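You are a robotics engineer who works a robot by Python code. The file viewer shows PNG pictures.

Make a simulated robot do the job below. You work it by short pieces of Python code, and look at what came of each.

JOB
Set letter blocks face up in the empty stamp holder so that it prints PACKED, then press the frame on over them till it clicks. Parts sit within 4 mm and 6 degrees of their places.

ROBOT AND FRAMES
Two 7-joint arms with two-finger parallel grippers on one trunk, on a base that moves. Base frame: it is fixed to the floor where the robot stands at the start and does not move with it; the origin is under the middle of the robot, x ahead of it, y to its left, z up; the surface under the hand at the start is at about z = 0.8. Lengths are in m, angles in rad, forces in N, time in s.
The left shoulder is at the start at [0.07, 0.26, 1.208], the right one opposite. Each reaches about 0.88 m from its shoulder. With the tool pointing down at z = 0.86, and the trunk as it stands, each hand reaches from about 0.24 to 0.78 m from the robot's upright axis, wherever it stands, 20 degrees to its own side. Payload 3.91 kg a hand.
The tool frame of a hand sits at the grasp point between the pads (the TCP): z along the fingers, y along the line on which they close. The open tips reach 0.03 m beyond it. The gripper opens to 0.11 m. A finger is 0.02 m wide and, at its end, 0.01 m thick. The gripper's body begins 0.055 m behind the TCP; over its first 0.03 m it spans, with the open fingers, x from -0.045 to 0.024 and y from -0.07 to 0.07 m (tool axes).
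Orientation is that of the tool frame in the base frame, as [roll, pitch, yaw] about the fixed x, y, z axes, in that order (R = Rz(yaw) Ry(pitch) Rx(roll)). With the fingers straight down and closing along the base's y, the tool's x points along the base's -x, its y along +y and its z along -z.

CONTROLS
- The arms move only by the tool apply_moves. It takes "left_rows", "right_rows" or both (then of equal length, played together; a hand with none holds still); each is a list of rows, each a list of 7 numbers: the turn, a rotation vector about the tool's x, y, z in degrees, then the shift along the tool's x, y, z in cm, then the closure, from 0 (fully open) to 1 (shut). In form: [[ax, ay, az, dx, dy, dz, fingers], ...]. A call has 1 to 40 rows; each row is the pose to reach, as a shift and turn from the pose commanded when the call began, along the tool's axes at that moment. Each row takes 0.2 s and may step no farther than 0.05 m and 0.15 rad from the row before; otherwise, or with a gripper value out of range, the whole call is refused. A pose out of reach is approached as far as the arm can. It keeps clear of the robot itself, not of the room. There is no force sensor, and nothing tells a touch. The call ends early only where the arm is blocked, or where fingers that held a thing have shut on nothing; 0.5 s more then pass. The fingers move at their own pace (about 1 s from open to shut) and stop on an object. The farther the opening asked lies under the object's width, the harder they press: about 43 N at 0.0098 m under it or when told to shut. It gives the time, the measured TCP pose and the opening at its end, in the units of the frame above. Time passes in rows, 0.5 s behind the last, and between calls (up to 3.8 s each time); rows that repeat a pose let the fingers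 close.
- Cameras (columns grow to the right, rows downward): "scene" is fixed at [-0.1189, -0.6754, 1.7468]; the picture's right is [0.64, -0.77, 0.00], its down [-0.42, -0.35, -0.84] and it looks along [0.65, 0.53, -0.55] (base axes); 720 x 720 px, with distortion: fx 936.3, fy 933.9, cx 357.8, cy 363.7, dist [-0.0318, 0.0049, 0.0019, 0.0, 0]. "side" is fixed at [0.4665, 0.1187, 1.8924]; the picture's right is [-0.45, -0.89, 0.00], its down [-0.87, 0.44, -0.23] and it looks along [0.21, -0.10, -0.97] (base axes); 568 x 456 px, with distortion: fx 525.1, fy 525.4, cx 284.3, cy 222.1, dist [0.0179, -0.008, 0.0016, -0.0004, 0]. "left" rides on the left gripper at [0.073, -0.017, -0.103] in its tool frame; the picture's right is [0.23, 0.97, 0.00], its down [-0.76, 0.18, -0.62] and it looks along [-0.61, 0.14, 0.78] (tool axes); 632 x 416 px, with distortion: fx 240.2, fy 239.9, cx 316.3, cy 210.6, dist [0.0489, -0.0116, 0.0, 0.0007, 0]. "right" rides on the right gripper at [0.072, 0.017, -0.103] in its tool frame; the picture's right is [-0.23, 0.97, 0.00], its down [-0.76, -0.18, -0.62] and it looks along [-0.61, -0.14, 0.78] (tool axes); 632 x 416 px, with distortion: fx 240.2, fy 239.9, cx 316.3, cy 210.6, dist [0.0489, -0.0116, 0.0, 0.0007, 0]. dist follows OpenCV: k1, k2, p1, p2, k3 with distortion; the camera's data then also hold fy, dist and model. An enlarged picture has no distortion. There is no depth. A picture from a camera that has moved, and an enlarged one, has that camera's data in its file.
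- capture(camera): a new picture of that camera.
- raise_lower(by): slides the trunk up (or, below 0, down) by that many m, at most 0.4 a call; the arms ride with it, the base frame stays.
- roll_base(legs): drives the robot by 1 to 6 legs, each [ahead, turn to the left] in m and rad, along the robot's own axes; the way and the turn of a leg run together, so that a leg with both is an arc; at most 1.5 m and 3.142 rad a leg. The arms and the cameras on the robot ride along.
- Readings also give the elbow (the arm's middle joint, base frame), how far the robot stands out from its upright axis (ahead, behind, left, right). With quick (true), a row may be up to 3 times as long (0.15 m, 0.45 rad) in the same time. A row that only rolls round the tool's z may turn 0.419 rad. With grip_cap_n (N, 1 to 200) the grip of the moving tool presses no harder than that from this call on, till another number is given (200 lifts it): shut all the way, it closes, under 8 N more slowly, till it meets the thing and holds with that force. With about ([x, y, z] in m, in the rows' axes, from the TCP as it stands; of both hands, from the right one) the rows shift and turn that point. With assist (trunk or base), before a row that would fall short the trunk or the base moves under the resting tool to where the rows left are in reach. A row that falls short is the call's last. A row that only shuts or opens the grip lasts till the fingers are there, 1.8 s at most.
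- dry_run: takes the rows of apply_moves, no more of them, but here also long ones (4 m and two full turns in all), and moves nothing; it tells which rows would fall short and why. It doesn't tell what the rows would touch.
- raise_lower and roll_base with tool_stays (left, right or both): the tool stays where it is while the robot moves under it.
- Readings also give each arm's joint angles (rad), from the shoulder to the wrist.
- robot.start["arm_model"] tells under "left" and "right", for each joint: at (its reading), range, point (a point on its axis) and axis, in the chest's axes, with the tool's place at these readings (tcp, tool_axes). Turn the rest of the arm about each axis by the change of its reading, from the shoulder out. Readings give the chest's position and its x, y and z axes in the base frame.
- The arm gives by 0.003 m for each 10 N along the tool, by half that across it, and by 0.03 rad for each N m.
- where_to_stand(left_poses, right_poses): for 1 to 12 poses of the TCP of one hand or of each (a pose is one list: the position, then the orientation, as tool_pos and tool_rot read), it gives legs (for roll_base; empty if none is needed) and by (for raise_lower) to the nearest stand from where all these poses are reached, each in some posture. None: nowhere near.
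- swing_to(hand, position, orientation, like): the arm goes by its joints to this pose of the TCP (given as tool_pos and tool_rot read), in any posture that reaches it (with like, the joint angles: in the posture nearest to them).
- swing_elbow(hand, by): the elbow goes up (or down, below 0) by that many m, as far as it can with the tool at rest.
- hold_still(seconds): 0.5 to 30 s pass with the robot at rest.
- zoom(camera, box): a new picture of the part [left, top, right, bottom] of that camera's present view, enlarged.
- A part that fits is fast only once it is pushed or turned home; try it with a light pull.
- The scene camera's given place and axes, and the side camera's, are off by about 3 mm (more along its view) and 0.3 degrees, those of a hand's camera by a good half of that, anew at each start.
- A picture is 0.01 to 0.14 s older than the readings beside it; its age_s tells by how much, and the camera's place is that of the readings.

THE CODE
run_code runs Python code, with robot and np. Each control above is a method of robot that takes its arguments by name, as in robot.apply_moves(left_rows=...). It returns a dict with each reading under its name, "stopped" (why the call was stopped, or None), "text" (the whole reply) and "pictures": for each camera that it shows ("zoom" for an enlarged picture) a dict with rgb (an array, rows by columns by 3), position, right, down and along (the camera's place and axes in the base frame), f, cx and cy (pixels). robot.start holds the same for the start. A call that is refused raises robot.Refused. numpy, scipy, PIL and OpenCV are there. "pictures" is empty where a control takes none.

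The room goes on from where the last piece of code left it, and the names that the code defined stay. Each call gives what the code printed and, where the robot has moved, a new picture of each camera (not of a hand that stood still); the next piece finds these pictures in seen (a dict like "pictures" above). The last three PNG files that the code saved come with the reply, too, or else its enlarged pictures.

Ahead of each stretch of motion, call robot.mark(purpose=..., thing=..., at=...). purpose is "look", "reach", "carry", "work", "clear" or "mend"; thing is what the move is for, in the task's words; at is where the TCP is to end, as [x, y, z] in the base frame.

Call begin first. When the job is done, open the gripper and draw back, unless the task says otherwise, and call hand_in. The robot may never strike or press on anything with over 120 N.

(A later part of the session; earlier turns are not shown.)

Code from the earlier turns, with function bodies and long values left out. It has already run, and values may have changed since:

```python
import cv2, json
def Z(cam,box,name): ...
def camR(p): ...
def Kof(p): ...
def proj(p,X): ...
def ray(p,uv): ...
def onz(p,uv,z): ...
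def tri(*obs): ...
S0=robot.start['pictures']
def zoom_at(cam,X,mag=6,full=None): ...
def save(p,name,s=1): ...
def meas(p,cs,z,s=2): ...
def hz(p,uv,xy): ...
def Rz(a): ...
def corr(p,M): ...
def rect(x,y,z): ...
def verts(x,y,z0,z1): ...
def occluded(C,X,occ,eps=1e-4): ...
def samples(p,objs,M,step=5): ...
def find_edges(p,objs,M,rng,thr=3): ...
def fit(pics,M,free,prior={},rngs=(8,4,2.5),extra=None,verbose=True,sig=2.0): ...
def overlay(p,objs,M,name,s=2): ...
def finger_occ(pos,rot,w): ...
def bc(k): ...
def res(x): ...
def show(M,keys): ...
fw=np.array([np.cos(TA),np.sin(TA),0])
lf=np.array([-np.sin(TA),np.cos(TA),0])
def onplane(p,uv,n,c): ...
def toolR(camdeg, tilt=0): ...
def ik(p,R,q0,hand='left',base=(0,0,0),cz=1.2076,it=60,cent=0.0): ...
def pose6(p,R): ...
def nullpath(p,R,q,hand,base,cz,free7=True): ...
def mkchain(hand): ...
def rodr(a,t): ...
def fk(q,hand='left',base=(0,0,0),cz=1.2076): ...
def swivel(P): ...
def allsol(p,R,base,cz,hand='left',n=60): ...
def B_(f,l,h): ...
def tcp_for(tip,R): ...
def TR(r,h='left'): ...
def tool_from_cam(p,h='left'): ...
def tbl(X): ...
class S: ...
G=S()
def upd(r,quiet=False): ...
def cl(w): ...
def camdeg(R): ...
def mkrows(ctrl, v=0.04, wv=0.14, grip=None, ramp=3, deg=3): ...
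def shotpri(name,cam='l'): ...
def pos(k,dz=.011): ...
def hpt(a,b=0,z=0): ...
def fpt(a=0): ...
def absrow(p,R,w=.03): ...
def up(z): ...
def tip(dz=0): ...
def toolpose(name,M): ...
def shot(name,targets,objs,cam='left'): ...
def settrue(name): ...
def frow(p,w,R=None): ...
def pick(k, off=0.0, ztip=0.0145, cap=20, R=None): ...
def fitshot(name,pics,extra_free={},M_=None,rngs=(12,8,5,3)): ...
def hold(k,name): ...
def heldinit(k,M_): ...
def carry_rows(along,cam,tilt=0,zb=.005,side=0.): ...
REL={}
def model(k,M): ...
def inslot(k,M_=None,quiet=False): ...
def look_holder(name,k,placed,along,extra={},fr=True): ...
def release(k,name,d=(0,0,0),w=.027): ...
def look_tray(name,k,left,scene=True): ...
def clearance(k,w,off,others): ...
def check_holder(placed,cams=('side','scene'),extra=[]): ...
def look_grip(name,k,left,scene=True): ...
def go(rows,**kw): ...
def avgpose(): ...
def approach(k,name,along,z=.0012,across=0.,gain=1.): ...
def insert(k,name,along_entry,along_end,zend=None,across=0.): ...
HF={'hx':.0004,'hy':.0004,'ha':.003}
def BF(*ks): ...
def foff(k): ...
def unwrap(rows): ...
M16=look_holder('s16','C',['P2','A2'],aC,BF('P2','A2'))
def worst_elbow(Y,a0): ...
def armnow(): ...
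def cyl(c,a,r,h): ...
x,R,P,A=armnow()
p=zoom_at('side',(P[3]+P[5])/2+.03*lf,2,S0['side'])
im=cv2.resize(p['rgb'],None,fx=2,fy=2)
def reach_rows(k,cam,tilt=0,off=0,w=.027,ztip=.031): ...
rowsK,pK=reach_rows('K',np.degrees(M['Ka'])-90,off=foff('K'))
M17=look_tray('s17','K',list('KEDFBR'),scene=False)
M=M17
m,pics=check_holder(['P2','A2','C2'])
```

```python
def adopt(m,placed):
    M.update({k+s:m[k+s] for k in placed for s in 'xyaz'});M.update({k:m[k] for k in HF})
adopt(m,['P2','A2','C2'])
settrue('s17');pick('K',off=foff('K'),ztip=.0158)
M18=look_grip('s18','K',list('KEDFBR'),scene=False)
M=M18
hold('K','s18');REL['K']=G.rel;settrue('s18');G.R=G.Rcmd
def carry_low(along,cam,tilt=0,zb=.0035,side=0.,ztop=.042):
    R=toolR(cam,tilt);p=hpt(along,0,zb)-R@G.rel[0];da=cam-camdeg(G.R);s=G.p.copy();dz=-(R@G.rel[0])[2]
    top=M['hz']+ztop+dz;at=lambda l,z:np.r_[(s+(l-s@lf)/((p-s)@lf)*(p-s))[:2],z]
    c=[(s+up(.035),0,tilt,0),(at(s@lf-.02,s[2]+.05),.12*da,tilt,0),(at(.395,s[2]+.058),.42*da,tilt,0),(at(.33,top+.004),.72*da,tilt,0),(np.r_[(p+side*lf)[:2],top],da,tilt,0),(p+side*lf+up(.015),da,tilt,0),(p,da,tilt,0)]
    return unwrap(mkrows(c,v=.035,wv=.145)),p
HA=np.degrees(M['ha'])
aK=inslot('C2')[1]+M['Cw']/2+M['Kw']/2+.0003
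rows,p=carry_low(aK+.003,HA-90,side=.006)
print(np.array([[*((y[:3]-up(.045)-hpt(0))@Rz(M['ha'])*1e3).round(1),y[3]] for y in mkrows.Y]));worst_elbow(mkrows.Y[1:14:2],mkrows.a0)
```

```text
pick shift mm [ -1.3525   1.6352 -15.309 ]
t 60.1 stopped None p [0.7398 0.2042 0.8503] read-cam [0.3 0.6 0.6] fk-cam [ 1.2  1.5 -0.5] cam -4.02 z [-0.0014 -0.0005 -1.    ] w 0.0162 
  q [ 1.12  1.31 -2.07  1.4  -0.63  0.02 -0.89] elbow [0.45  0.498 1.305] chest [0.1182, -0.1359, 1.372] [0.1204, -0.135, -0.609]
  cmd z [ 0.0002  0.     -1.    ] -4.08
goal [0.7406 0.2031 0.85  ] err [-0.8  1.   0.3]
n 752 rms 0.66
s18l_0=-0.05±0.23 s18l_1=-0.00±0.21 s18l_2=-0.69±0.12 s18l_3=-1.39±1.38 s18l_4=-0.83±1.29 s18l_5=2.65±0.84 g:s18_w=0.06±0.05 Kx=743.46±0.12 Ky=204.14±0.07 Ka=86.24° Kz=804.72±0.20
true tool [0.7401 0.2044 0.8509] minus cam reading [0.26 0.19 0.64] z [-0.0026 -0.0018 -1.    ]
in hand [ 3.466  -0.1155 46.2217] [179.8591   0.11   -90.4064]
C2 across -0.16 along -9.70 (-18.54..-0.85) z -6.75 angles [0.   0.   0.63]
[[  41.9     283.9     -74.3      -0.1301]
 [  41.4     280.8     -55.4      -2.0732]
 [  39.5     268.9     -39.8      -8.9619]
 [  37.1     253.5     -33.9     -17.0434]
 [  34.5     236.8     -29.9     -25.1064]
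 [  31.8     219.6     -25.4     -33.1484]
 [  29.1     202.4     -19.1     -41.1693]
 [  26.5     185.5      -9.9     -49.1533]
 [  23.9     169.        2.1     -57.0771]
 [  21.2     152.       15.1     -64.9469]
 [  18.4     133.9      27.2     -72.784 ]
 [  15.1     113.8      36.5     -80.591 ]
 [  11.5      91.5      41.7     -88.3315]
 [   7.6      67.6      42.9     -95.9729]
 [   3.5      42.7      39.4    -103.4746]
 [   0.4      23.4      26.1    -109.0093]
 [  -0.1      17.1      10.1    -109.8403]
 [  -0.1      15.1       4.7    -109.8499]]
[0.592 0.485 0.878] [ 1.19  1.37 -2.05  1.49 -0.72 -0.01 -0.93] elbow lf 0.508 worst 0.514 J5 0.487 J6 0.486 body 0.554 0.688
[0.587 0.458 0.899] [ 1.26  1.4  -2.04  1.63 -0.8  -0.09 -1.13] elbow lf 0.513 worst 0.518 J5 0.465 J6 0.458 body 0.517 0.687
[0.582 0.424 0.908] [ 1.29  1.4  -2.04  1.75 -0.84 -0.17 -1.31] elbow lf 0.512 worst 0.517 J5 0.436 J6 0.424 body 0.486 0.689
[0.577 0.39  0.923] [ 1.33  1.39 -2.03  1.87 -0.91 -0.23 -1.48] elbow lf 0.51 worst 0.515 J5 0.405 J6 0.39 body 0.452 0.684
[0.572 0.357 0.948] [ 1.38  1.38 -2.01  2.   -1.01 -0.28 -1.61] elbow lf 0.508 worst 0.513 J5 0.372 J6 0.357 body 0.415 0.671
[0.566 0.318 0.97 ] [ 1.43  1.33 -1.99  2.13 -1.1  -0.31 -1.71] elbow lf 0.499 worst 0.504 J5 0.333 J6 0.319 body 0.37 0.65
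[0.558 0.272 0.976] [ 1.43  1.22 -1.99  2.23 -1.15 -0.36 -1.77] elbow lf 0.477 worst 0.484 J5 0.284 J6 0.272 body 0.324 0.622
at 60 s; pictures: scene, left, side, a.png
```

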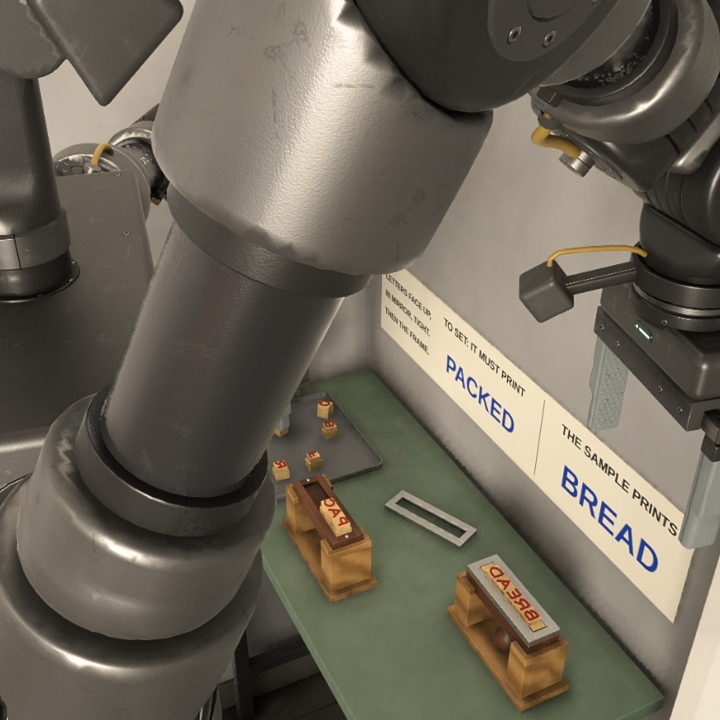

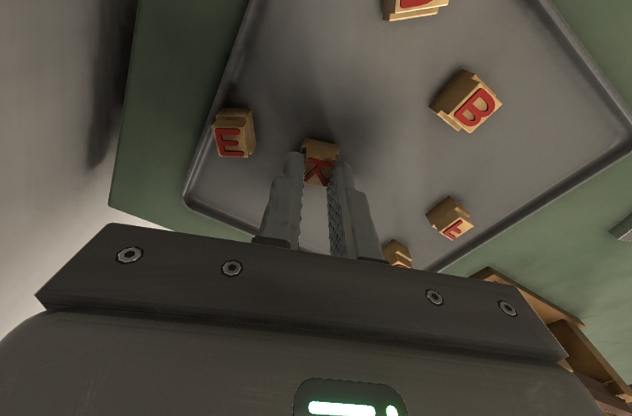

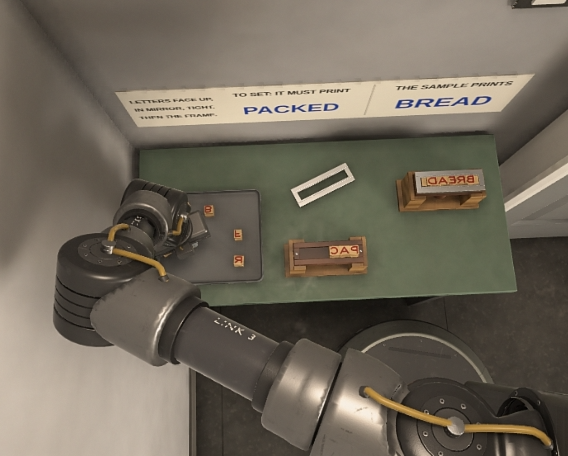

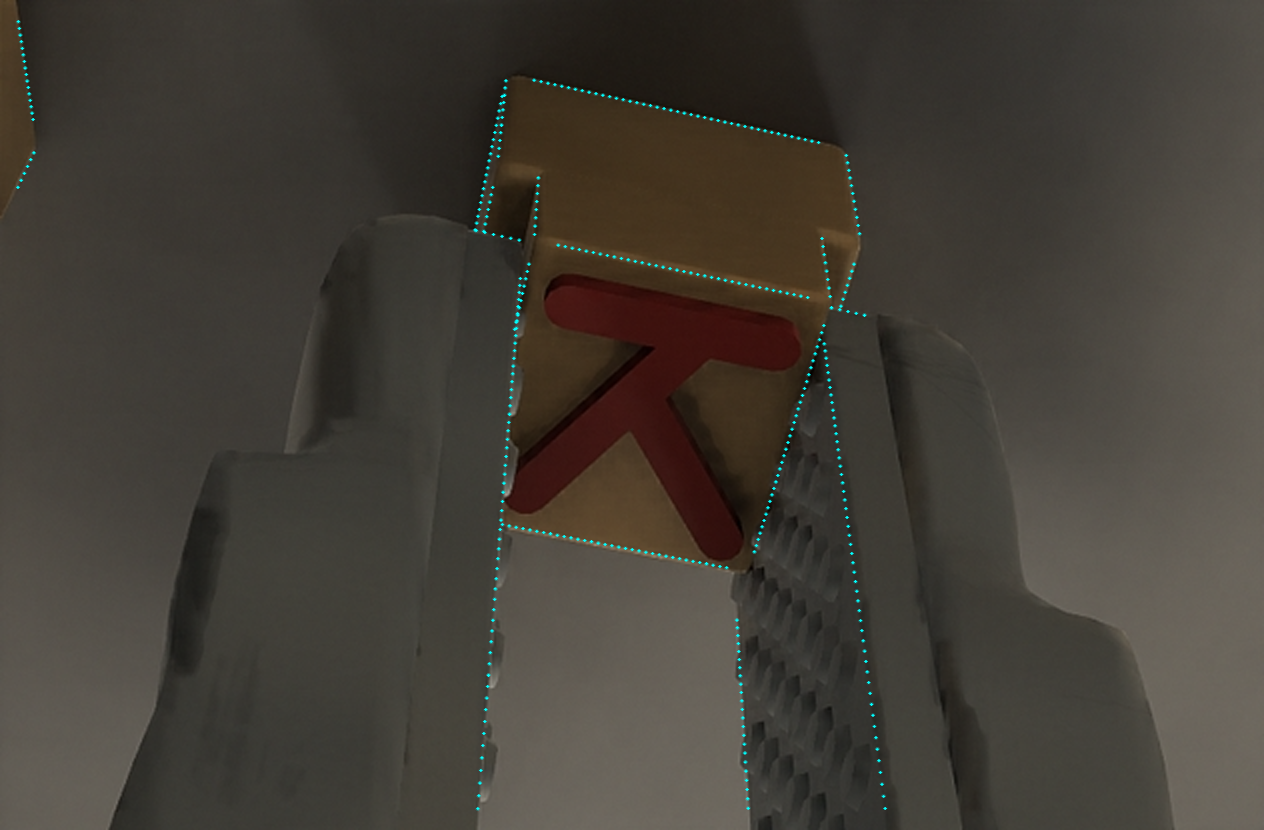

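```python
robot.mark(purpose='carry',thing='letter block K',at=list(p-up(.011)-.003*lf))
go(rows);print('goal',p)
M19=look_holder('s19','K',['P2','A2','C2'],aK)
```

```text
t 64.2 stopped None p [ 0.5926 -0.0247  0.9386] read-cam [1.8 0.2 0.5] fk-cam [0.8 0.9 0.9] cam -113.83 z [ 0.0008  0.0007 -1.    ] w 0.0161 
  q [ 1.36  1.03 -2.05  2.2  -1.07 -0.47 -1.87] elbow [0.544 0.434 1.312] chest [0.1181, -0.1368, 1.3721] [0.1204, -0.135, -0.609]
  cmd z [ 0.0003  0.0001 -1.    ] -113.91
goal [ 0.5926 -0.0244  0.938 ]
n 1799 rms 0.76
s19l_0=0.67±0.11 s19l_1=0.67±0.17 s19l_2=0.14±0.10 s19l_3=0.05±1.08 s19l_4=0.02±0.83 s19l_5=0.49±0.52 g:s19_w=0.13±0.05
true tool [ 0.5921 -0.0239  0.9389] minus cam reading [-0.55  0.72  0.3 ] z [ 0.0005  0.0007 -1.    ]
K@s19 across -0.67 along 11.94 (2.72..21.15) z 4.33 angles [-0.09 -0.12  0.49]
P2 across -0.79 along -47.78 (-56.21..-39.36) z -6.93 angles [ 0.    0.   -1.33]
A2 across -0.35 along -29.08 (-39.53..-18.63) z -6.53 angles [ 0.    0.   -0.17]
C2 across -0.16 along -9.70 (-18.54..-0.85) z -6.75 angles [0.   0.   0.63]
at 64 s; pictures: scene, left, side, a.png, b.png
```

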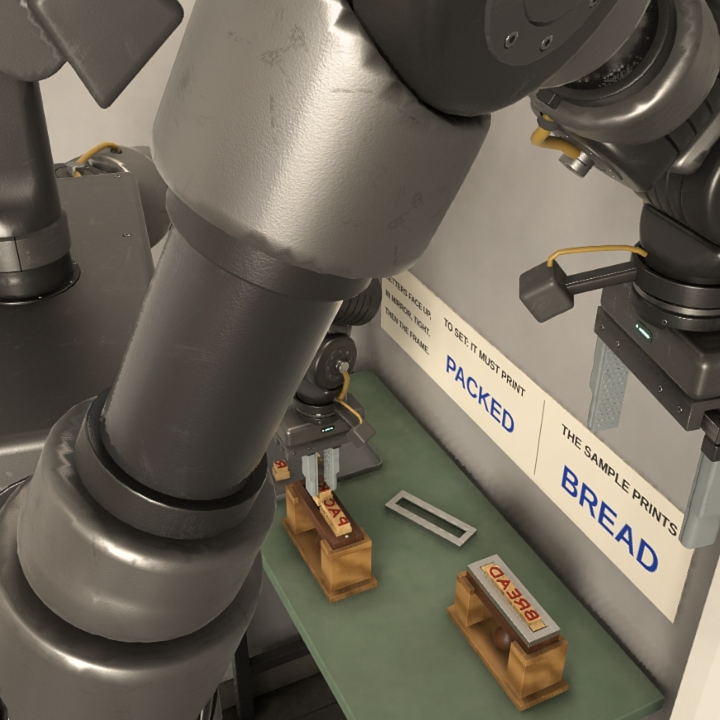

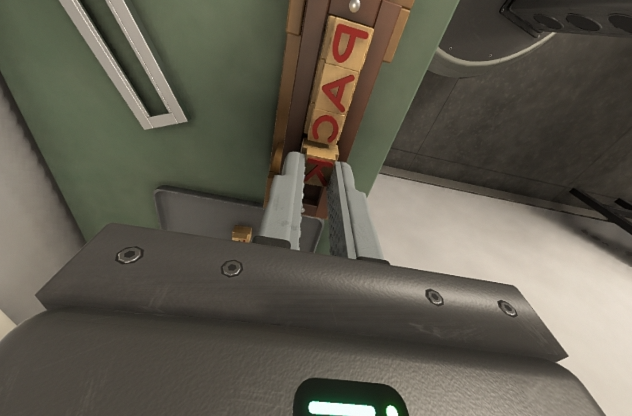

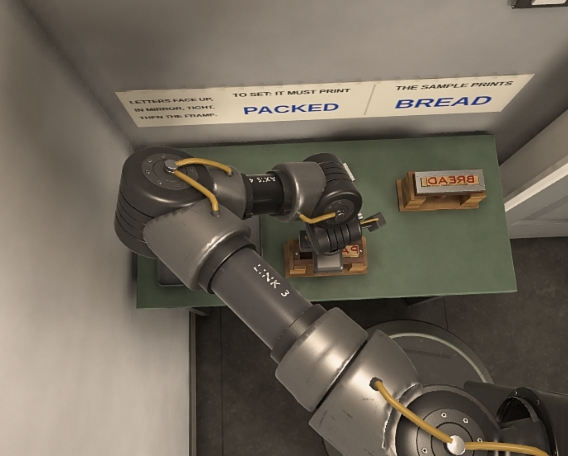

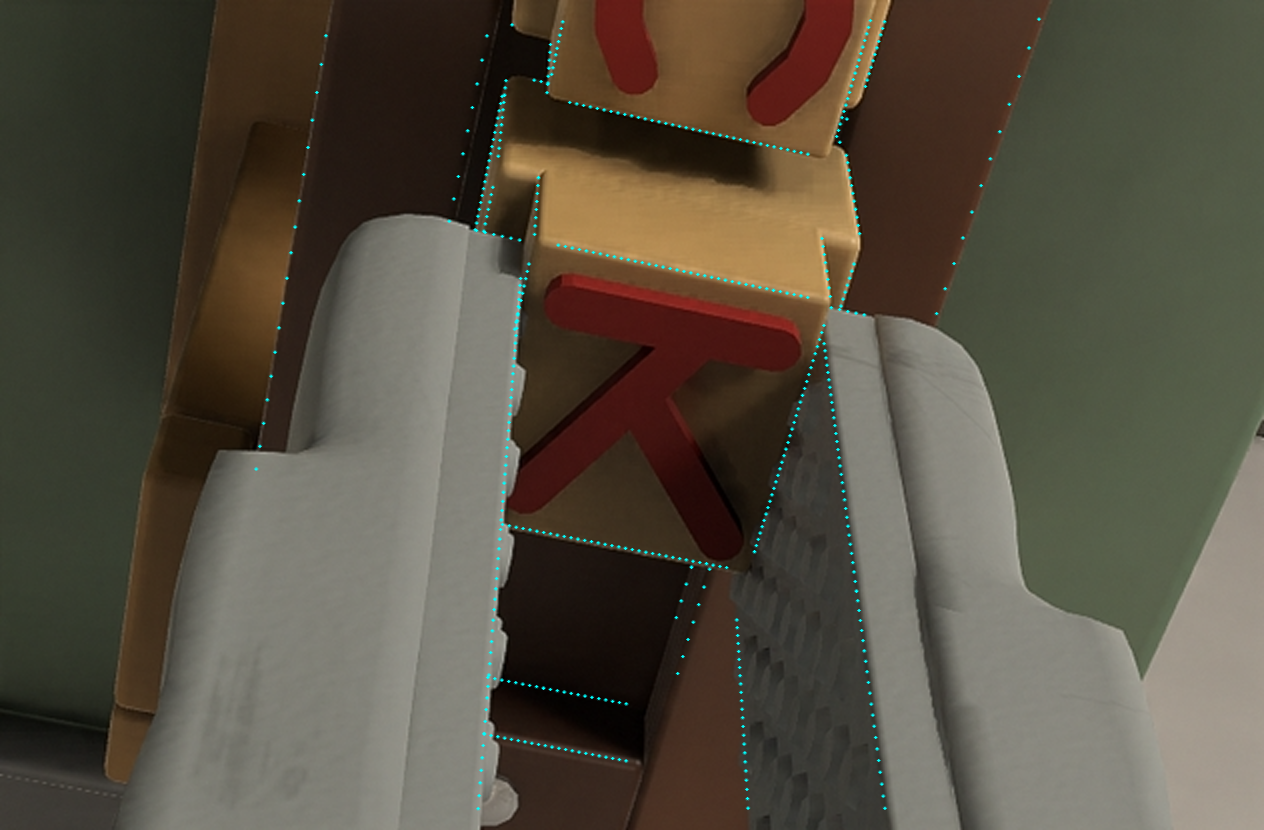

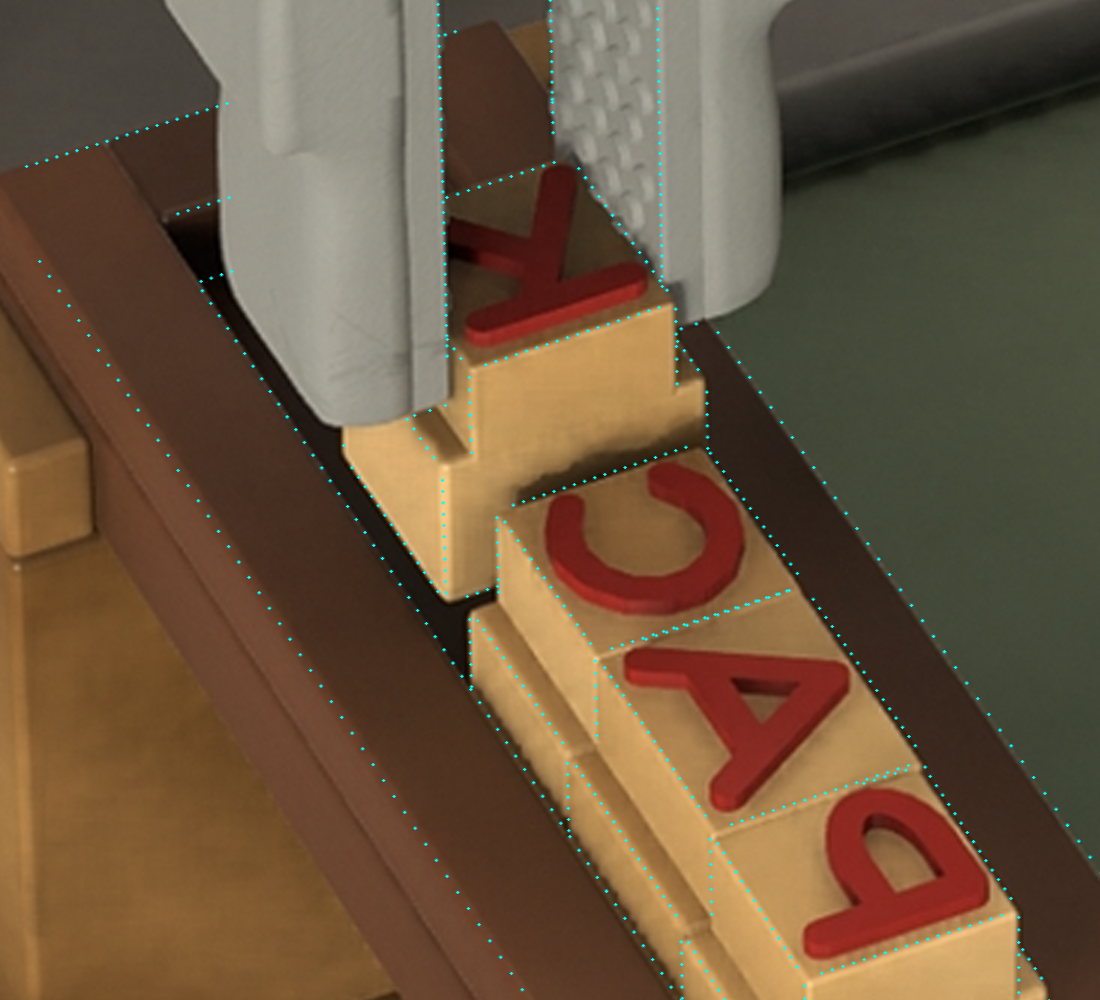

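```python
M=M19
insert('K','s19',aK+.002,aK-.0002,across=-.0001,zend=-.0066)
M20=look_holder('s20','K',['P2','A2','C2'],aK)
```

```text
t 65.6 stopped None p [ 0.5924 -0.0276  0.927 ] read-cam [-0.4  0.5  0.8] fk-cam [-0.1  0.9  1.2] cam -113.74 z [ 0.0005 -0.0001 -1.    ] w 0.0161 
  q [ 1.33  1.01 -2.05  2.18 -1.04 -0.48 -1.88] elbow [0.549 0.426 1.303] chest [0.1182, -0.1365, 1.3721] [0.1204, -0.135, -0.609]
  cmd z [ 0.0004  0.0001 -1.    ] -113.87
goal [ 0.5912 -0.0273  0.9279]
n 1824 rms 0.8
s20l_0=1.02±0.10 s20l_1=0.76±0.16 s20l_2=-0.65±0.10 s20l_3=-1.10±1.02 s20l_4=-0.09±0.77 s20l_5=0.17±0.49 g:s20_w=0.08±0.05
true tool [ 0.5914 -0.0271  0.9281] minus cam reading [-0.94  0.48  1.06] z [ 0.0006  0.001  -1.    ]
K@s20 across 0.05 along 8.78 (-0.44..17.99) z -6.47 angles [-0.07 -0.12  0.59]
P2 across -0.79 along -47.78 (-56.21..-39.36) z -6.93 angles [ 0.    0.   -1.33]
A2 across -0.35 along -29.08 (-39.53..-18.63) z -6.53 angles [ 0.    0.   -0.17]
C2 across -0.16 along -9.70 (-18.54..-0.85) z -6.75 angles [0.   0.   0.63]
at 66 s; pictures: scene, left, side, a.png, b.png
```

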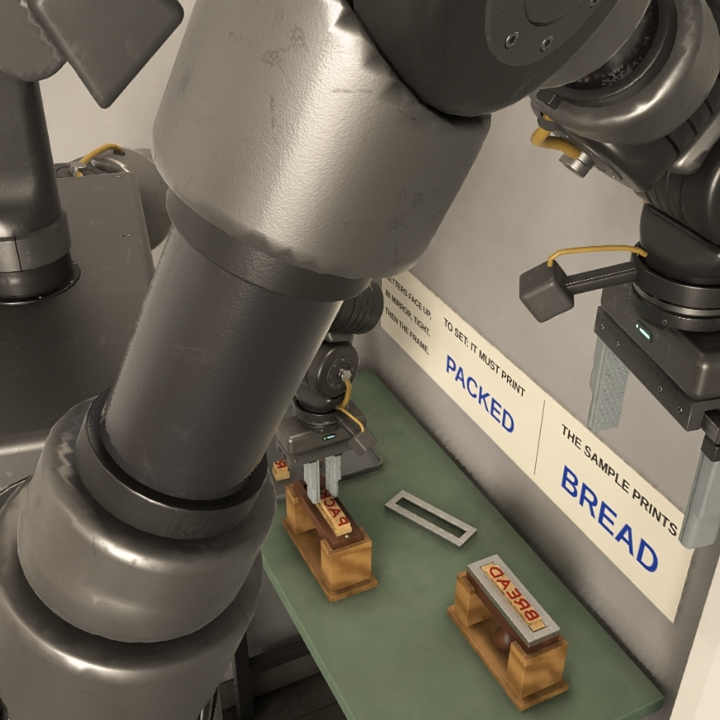

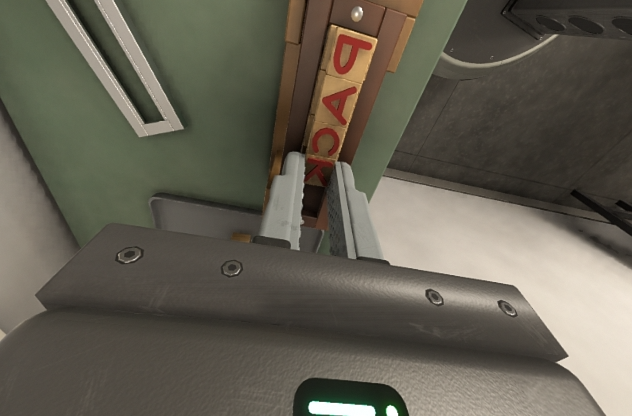

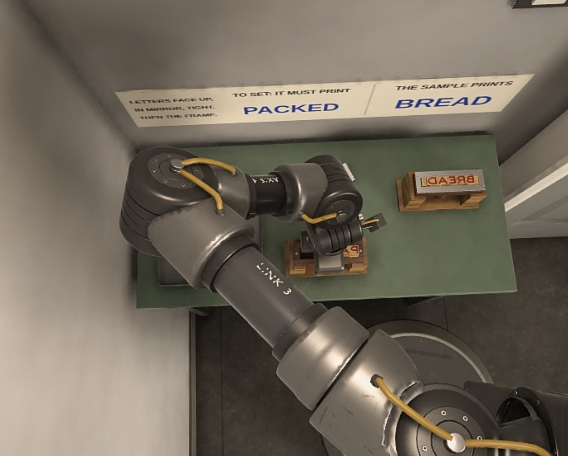

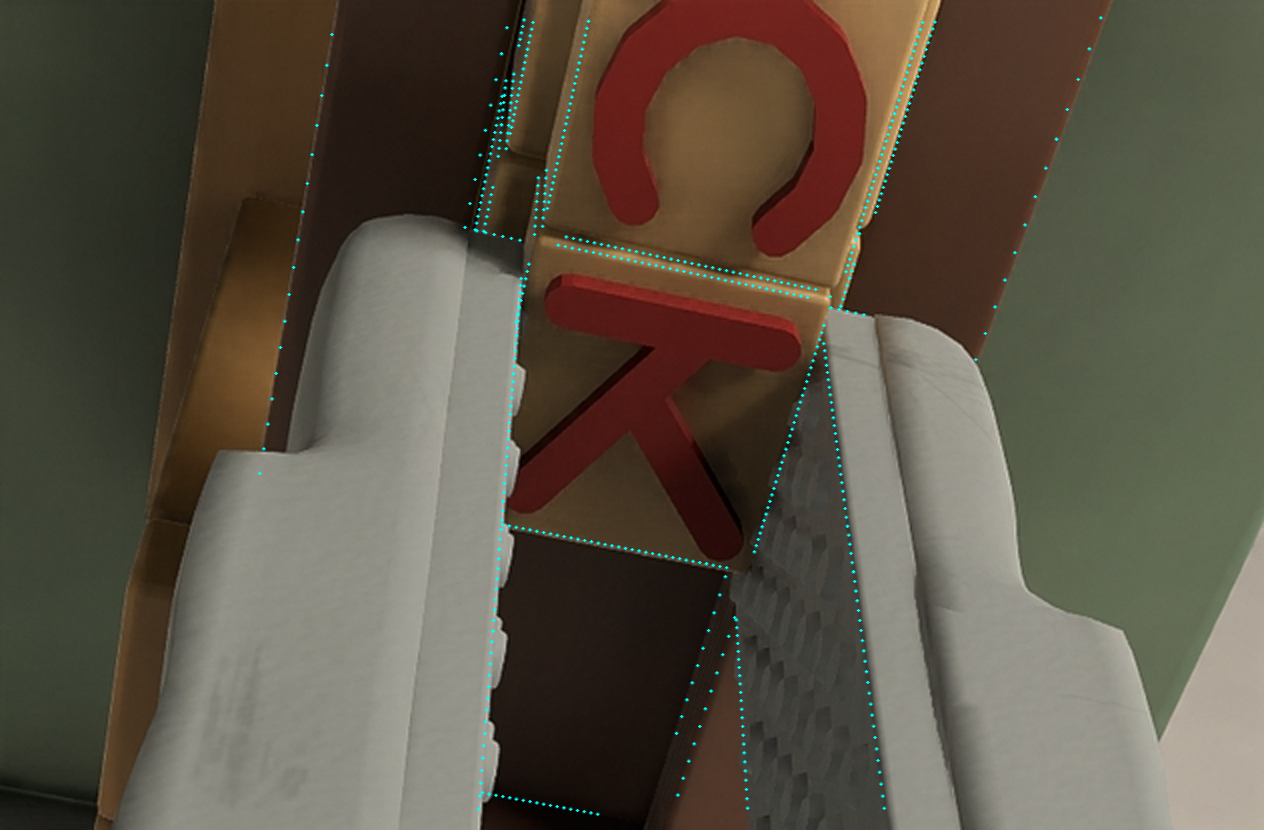

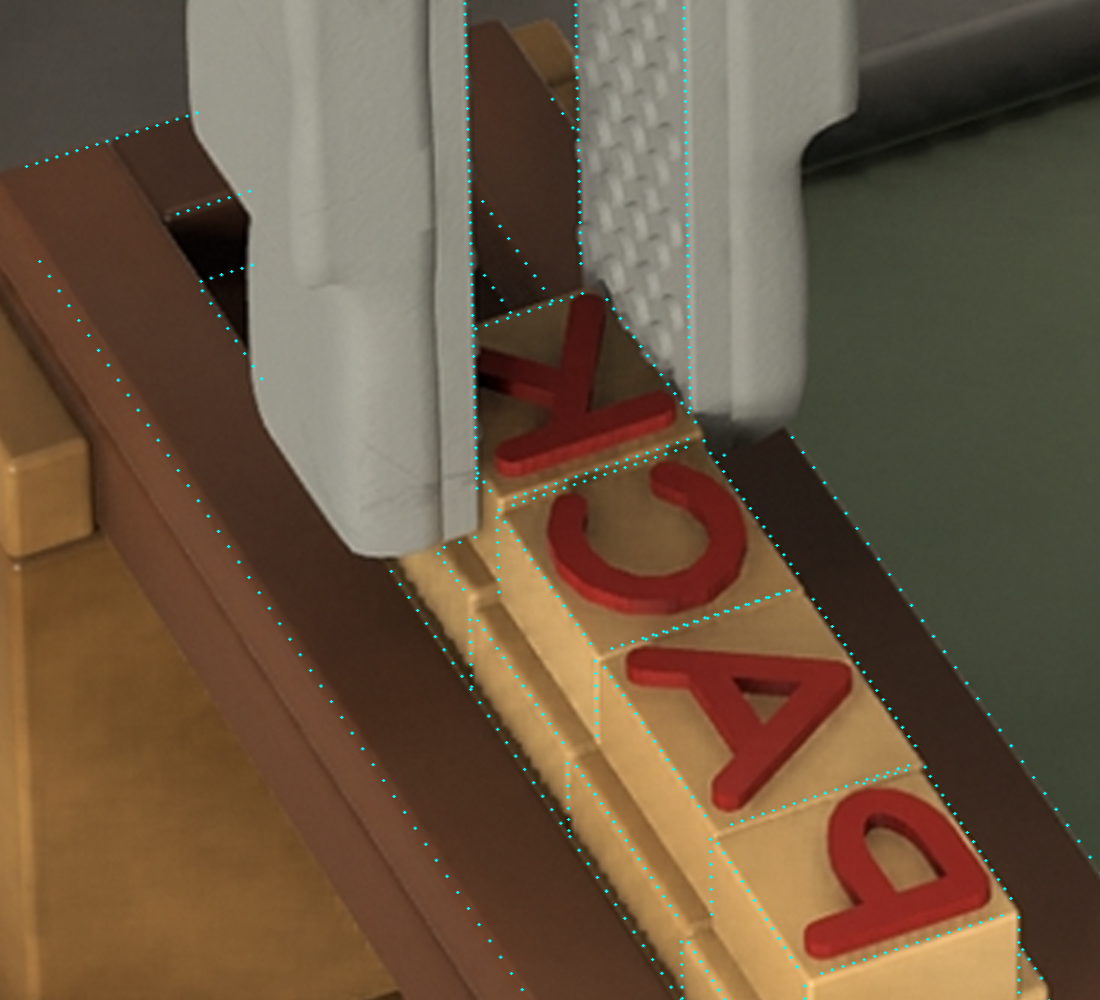

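```python
M=M20
release('K','s20',(0,0,-.0007))
rows,p=reach_rows('E',np.degrees(M['Ea'])+90,tilt=6,off=foff('E'));worst_elbow(mkrows.Y[3::2],mkrows.a0)
robot.mark(purpose='reach',thing='letter block E',at=list(p-up(.015)))
go(rows);print('goal',p)
M21=look_tray('s21','E',list('EDFBR'),scene=False)
M=M21
m,pics=check_holder(['P2','A2','C2','K2']);overlay(*pics[0],m,'c');
```

```text
t 67.1 stopped None p [ 0.5928 -0.0269  0.9467] read-cam [-1.4 -0.1  0.9] fk-cam [-1.4  0.1  1.1] cam -114.09 z [-0.0009  0.0006 -1.    ] w 0.0271 
  q [ 1.38  1.02 -2.04  2.23 -1.1  -0.46 -1.84] elbow [0.547 0.43  1.316] chest [0.1179, -0.1365, 1.3721] [0.1204, -0.135, -0.609]
  cmd z [ 0.0003  0.0002 -1.    ] -113.9
[0.561 0.301 0.944] [ 1.38  1.23 -2.04  2.11 -1.06 -0.39 -1.98] elbow lf 0.481 worst 0.489 J5 0.308 J6 0.295 body 0.35 0.623
[0.568 0.361 0.916] [ 1.32  1.3  -2.05  1.94 -0.96 -0.34 -2.1 ] elbow lf 0.495 worst 0.503 J5 0.364 J6 0.35 body 0.409 0.638
[0.576 0.424 0.896] [ 1.27  1.35 -2.05  1.74 -0.88 -0.24 -2.2 ] elbow lf 0.503 worst 0.51 J5 0.419 J6 0.41 body 0.471 0.656
[0.583 0.49  0.885] [ 1.23  1.36 -2.06  1.52 -0.82 -0.1  -2.28] elbow lf 0.506 worst 0.512 J5 0.474 J6 0.474 body 0.535 0.673
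[0.588 0.531 0.87 ] [ 1.17  1.33 -2.07  1.34 -0.76  0.01 -2.31] elbow lf 0.501 worst 0.507 J5 0.506 J6 0.514 body 0.577 0.683
t 70.2 stopped None p [0.7566 0.2453 0.8636] read-cam [-1.   0.9 -0.6] fk-cam [-1.2  0.6  0.1] cam -81.68 z [-0.0208  0.1018 -0.9946] w 0.0271 
  q [ 1.2   1.3  -2.15  1.31 -0.72  0.04 -2.3 ] elbow [0.457 0.497 1.311] chest [0.1183, -0.1368, 1.3721] [0.1204, -0.135, -0.609]
  cmd z [-0.0163  0.1031 -0.9945] -81.57
goal [0.7546 0.2459 0.8651]
n 492 rms 0.83
s21l_0=0.86±0.26 s21l_1=0.04±0.27 s21l_2=0.91±0.42 s21l_3=-0.79±1.64 s21l_4=1.52±1.60 s21l_5=-0.10±1.68 g:s21_w=0.50±0.06
true tool [0.7553 0.2456 0.863 ] minus cam reading [-1.24  0.3  -0.57] z [-0.0222  0.1021 -0.9945]
block in tool mm [-2.6993  0.4141 43.2232] yaw diff -0.0359973513902645
n 1167 rms 0.66
holder moved [ 0.19 -0.01  0.  ] -0.02
P2 across -1.11 along -47.72 (-56.14..-39.29) z -7.11 angles [ 0.    0.   -0.41]
A2 across -0.42 along -29.07 (-39.52..-18.62) z -6.55 angles [ 0.    0.   -0.28]
C2 across -0.30 along -9.58 (-18.43..-0.73) z -6.53 angles [0.   0.   0.37]
K2 across -0.26 along 8.46 (-0.76..17.67) z -6.54 angles [ 0.    0.   -0.09]
at 70 s; pictures: scene, left, side, a.png, c.png
```

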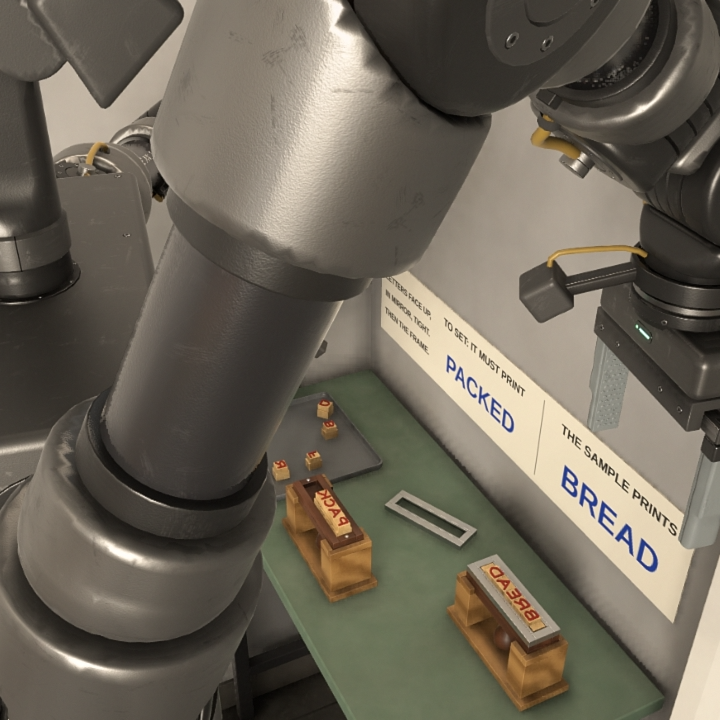

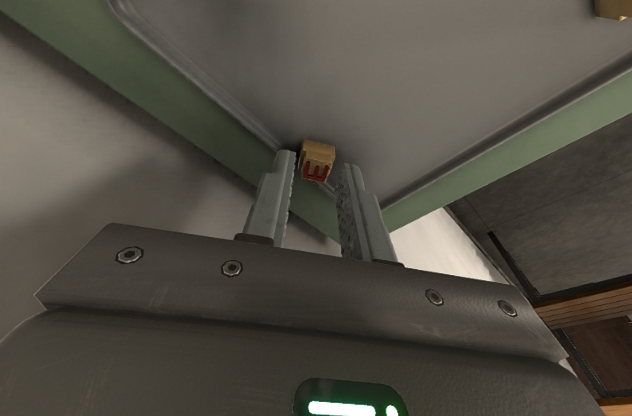

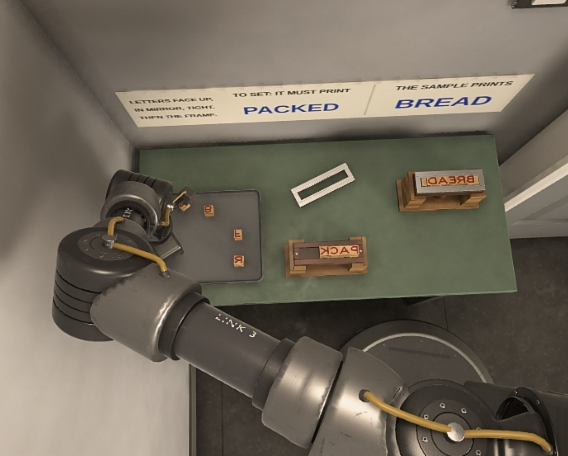

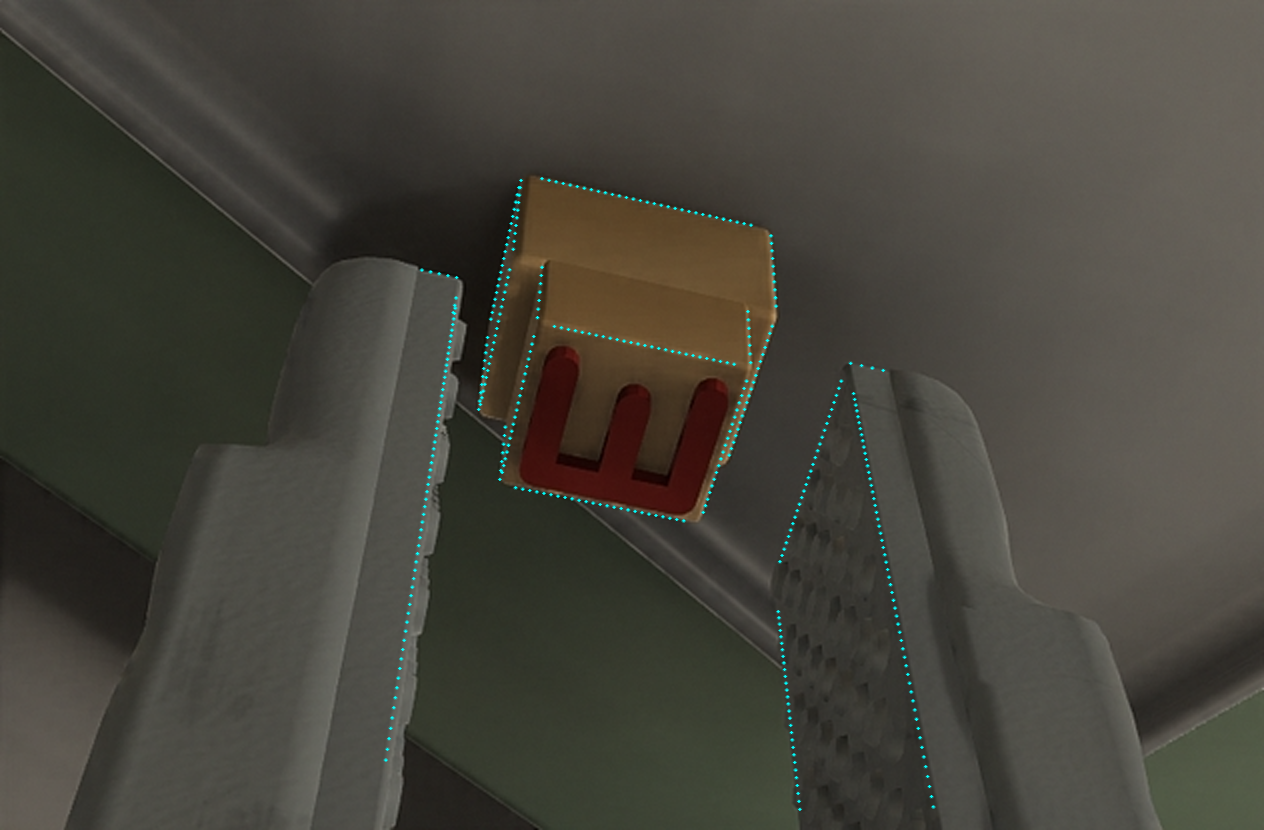

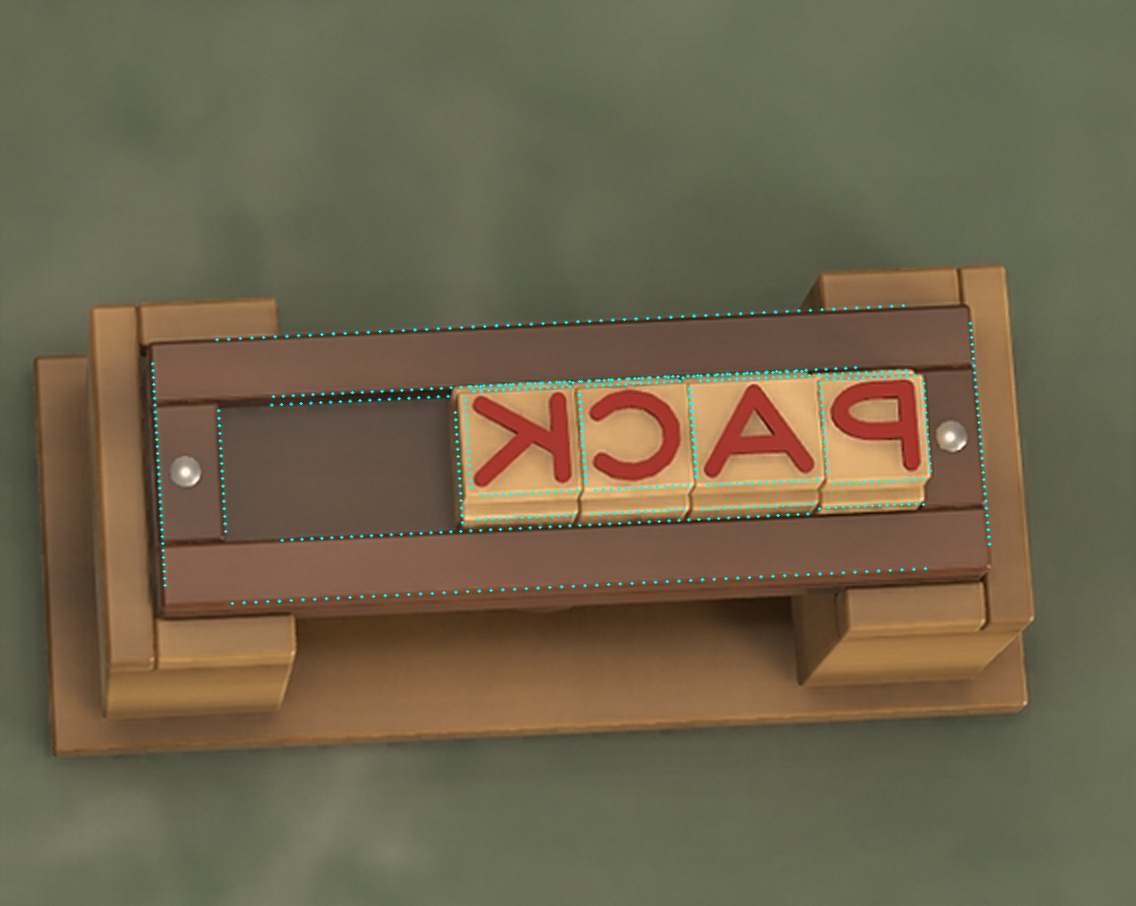

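```python
adopt(m,['P2','A2','C2','K2'])
settrue('s21');pick('E',off=foff('E')-.0003,ztip=.0159)
M22=look_grip('s22','E',list('EDFBR'),scene=False)
M=M22
hold('E','s22');REL['E']=G.rel;settrue('s22');G.R=G.Rcmd
HA=np.degrees(M['ha'])
aE=inslot('K2')[1]+M['Kw']/2+M['Ew']/2+.0005
rows,p=carry_low(aE+.003,HA+90,tilt=6,side=.004)
print(np.array([[*((y[:3]-up(.045)-hpt(0))@Rz(M['ha'])*1e3).round(1),y[3]] for y in mkrows.Y]));worst_elbow(mkrows.Y[1::2],mkrows.a0)
```

```text
pick shift mm [ -0.6126   0.6918 -13.0649]
t 72.4 stopped None p [0.7543 0.2454 0.851 ] read-cam [1.3 0.1 0.4] fk-cam [-0.4  1.6  0.2] cam -81.69 z [-0.0206  0.1031 -0.9945] w 0.016 
  q [ 1.16  1.28 -2.15  1.28 -0.69  0.06 -2.29] elbow [0.462 0.49  1.304] chest [0.1182, -0.1365, 1.3721] [0.1204, -0.135, -0.609]
  cmd z [-0.0171  0.1031 -0.9945] -81.59
goal [0.7547 0.2463 0.85  ] err [-0.4 -0.9  1. ]
n 368 rms 0.8
s22l_0=-0.37±0.68 s22l_1=0.38±0.55 s22l_2=-0.53±0.59 s22l_3=-1.07±1.67 s22l_4=0.43±1.69 s22l_5=0.06±1.75 g:s22_w=0.17±0.06 Ex=753.12±0.69 Ey=252.53±0.69 Ea=-171.67° Ez=804.45±0.29
true tool [0.7546 0.2455 0.8517] minus cam reading [0.28 0.12 0.74] z [-0.0213  0.1039 -0.9944]
in hand [-2.1038  0.1394 47.7805] [-173.919    -0.3448   89.9951]
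K2 across -0.26 along 8.46 (-0.76..17.67) z -6.54 angles [ 0.    0.   -0.09]
[[ 38.1    327.4    -73.4      0.1779]
 [ 37.7    324.2    -55.       2.689 ]
 [ 36.3    313.3    -41.       9.8548]
 [ 34.3    298.4    -35.2     18.0241]
 [ 32.1    281.2    -31.8     26.1475]
 [ 29.6    262.5    -28.9     34.2216]
 [ 27.1    243.4    -25.7     42.2761]
 [ 24.6    224.6    -21.5     50.3349]
 [ 22.3    206.7    -16.      58.4135]
 [ 20.1    190.1     -8.6     66.5175]
 [ 18.1    175.       0.5     74.6397]
 [ 16.2    160.8     10.5     82.7743]
 [ 14.4    147.2     20.4     90.9214]
 [ 12.6    133.6     29.5     99.0826]
 [ 10.7    119.5     36.8    107.2557]
 [  8.7    104.6     41.5    115.4328]
 [  6.6     88.9     43.8    123.6062]
 [  4.3     72.7     43.6    131.7693]
 [  2.1     56.1     39.8    139.9077]
 [  0.2     42.4     27.9    146.3674]
 [ -0.1     37.5     11.4    147.6222]
 [ -0.1     36.1      5.8    147.637 ]]
[0.588 0.529 0.878] [ 1.23  1.34 -2.12  1.37 -0.78  0.01 -2.25] elbow lf 0.503 worst 0.509 J5 0.505 J6 0.513 body 0.577 0.686
[0.585 0.503 0.898] [ 1.27  1.37 -2.06  1.48 -0.88 -0.03 -1.95] elbow lf 0.508 worst 0.513 J5 0.488 J6 0.491 body 0.559 0.698
[0.58  0.467 0.904] [ 1.26  1.37 -2.01  1.58 -0.94 -0.07 -1.58] elbow lf 0.507 worst 0.512 J5 0.461 J6 0.459 body 0.528 0.7
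[0.575 0.429 0.912] [ 1.25  1.37 -1.96  1.69 -0.98 -0.1  -1.21] elbow lf 0.506 worst 0.511 J5 0.433 J6 0.427 body 0.489 0.693
[0.571 0.395 0.925] [ 1.26  1.37 -1.92  1.8  -1.02 -0.13 -0.83] elbow lf 0.506 worst 0.51 J5 0.408 J6 0.398 body 0.458 0.683
[0.567 0.365 0.944] [ 1.27  1.38 -1.87  1.91 -1.07 -0.15 -0.46] elbow lf 0.507 worst 0.511 J5 0.386 J6 0.374 body 0.45 0.671
[0.564 0.338 0.963] [ 1.29  1.38 -1.84  2.01 -1.11 -0.16 -0.08] elbow lf 0.508 worst 0.51 J5 0.366 J6 0.351 body 0.443 0.65
[0.56  0.309 0.975] [ 1.3   1.36 -1.81  2.11 -1.12 -0.2   0.31] elbow lf 0.505 worst 0.507 J5 0.343 J6 0.326 body 0.427 0.628
[0.555 0.277 0.977] [ 1.29  1.32 -1.8   2.19 -1.12 -0.26  0.71] elbow lf 0.496 worst 0.499 J5 0.315 J6 0.296 body 0.397 0.621
[0.551 0.247 0.961] [ 1.24  1.24 -1.81  2.22 -1.07 -0.36  1.04] elbow lf 0.482 worst 0.485 J5 0.288 J6 0.267 body 0.361 0.61
[0.551 0.241 0.939] [ 1.19  1.2  -1.83  2.17 -1.01 -0.4   1.03] elbow lf 0.474 worst 0.479 J5 0.283 J6 0.261 body 0.354 0.609
at 72 s; pictures: scene, left, side, a.png
```

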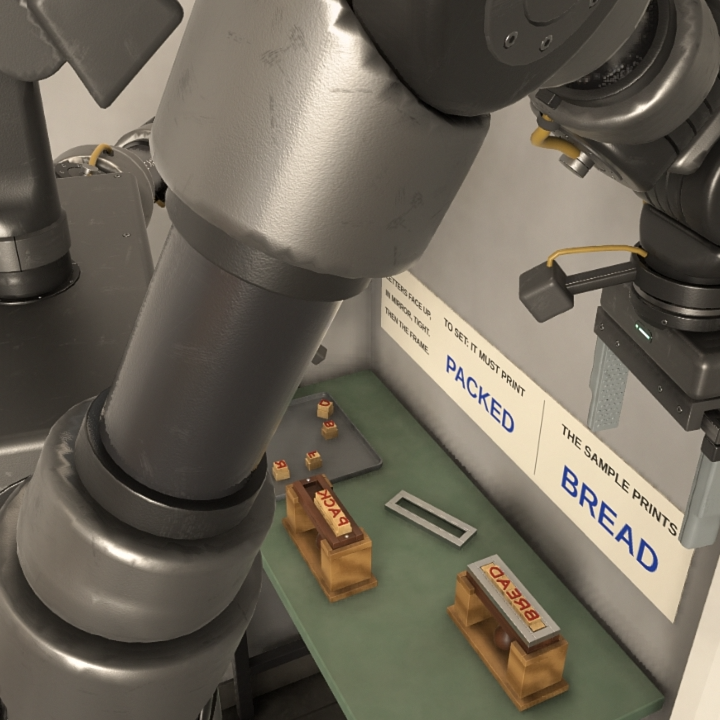

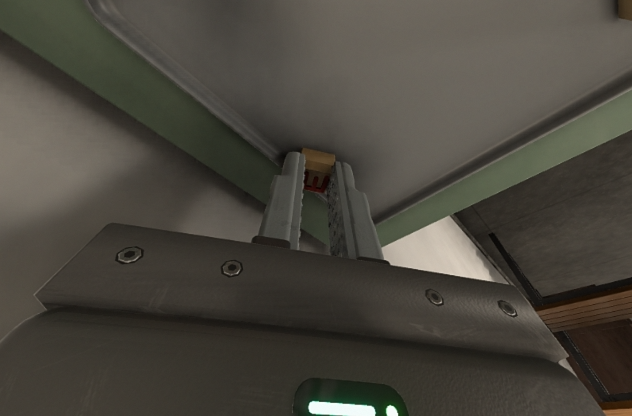

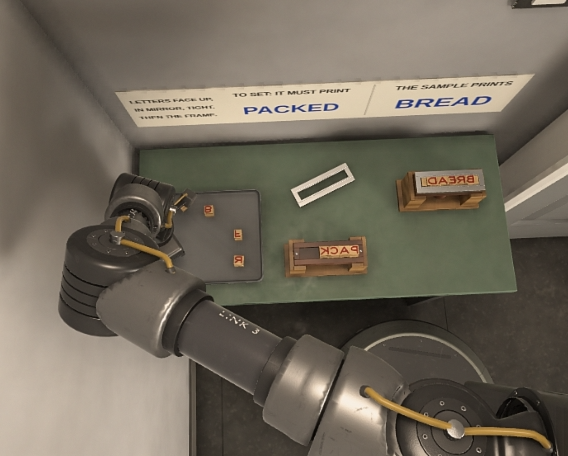

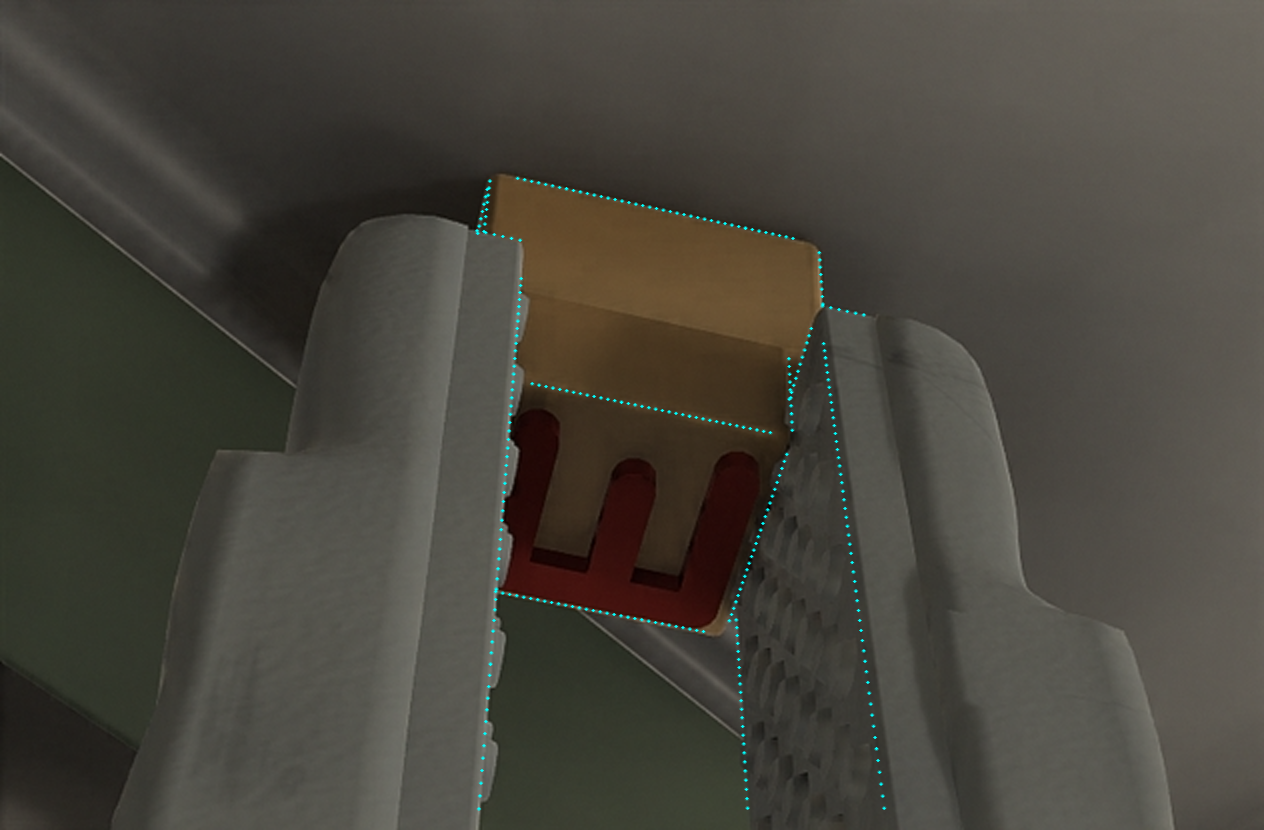

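```python
robot.mark(purpose='carry',thing='letter block E',at=list(p-up(.011)-.003*lf))
go(rows);print('goal',p)
M23=look_holder('s23','E',['P2','A2','C2','K2'],aE,{'E_h0':.001,'E_h1':.0003,'E_h2':.001})
```

```text
t 77.2 stopped None p [ 0.6004 -0.0065  0.9379] read-cam [0.2 0.8 1.3] fk-cam [0.2 1.1 0.2] cam 65.94 z [-0.046  -0.0955 -0.9944] w 0.016 
  q [ 1.22  1.19 -1.87  2.17 -1.   -0.39  1.03] elbow [0.496 0.473 1.308] chest [0.1173, -0.1366, 1.3724] [0.1204, -0.135, -0.609]
  cmd z [-0.0429 -0.0955 -0.9945] 66.02
goal [ 0.6013 -0.0053  0.9391]
n 1774 rms 0.67
s23l_0=0.74±0.12 s23l_1=0.61±0.20 s23l_2=-2.00±0.15 s23l_3=0.07±1.08 s23l_4=-0.72±0.64 s23l_5=0.37±0.69 g:s23_w=0.10±0.04 E_h0=0.17±0.08 E_h1=-0.10±0.05 E_h2=-0.41±0.15
true tool [ 0.6013 -0.0057  0.9398] minus cam reading [0.87 0.82 1.84] z [-0.0463 -0.0954 -0.9944]
E@s23 across -0.12 along 28.86 (20.98..36.74) z 4.56 angles [-0.    0.53 -0.2 ]
P2 across -1.11 along -47.72 (-56.14..-39.29) z -7.11 angles [ 0.    0.   -0.41]
A2 across -0.42 along -29.07 (-39.52..-18.62) z -6.55 angles [ 0.    0.   -0.28]
C2 across -0.30 along -9.58 (-18.43..-0.73) z -6.53 angles [0.   0.   0.37]
K2 across -0.26 along 8.46 (-0.76..17.67) z -6.54 angles [ 0.    0.   -0.09]
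at 77 s; pictures: scene, left, side, a.png, b.png
```

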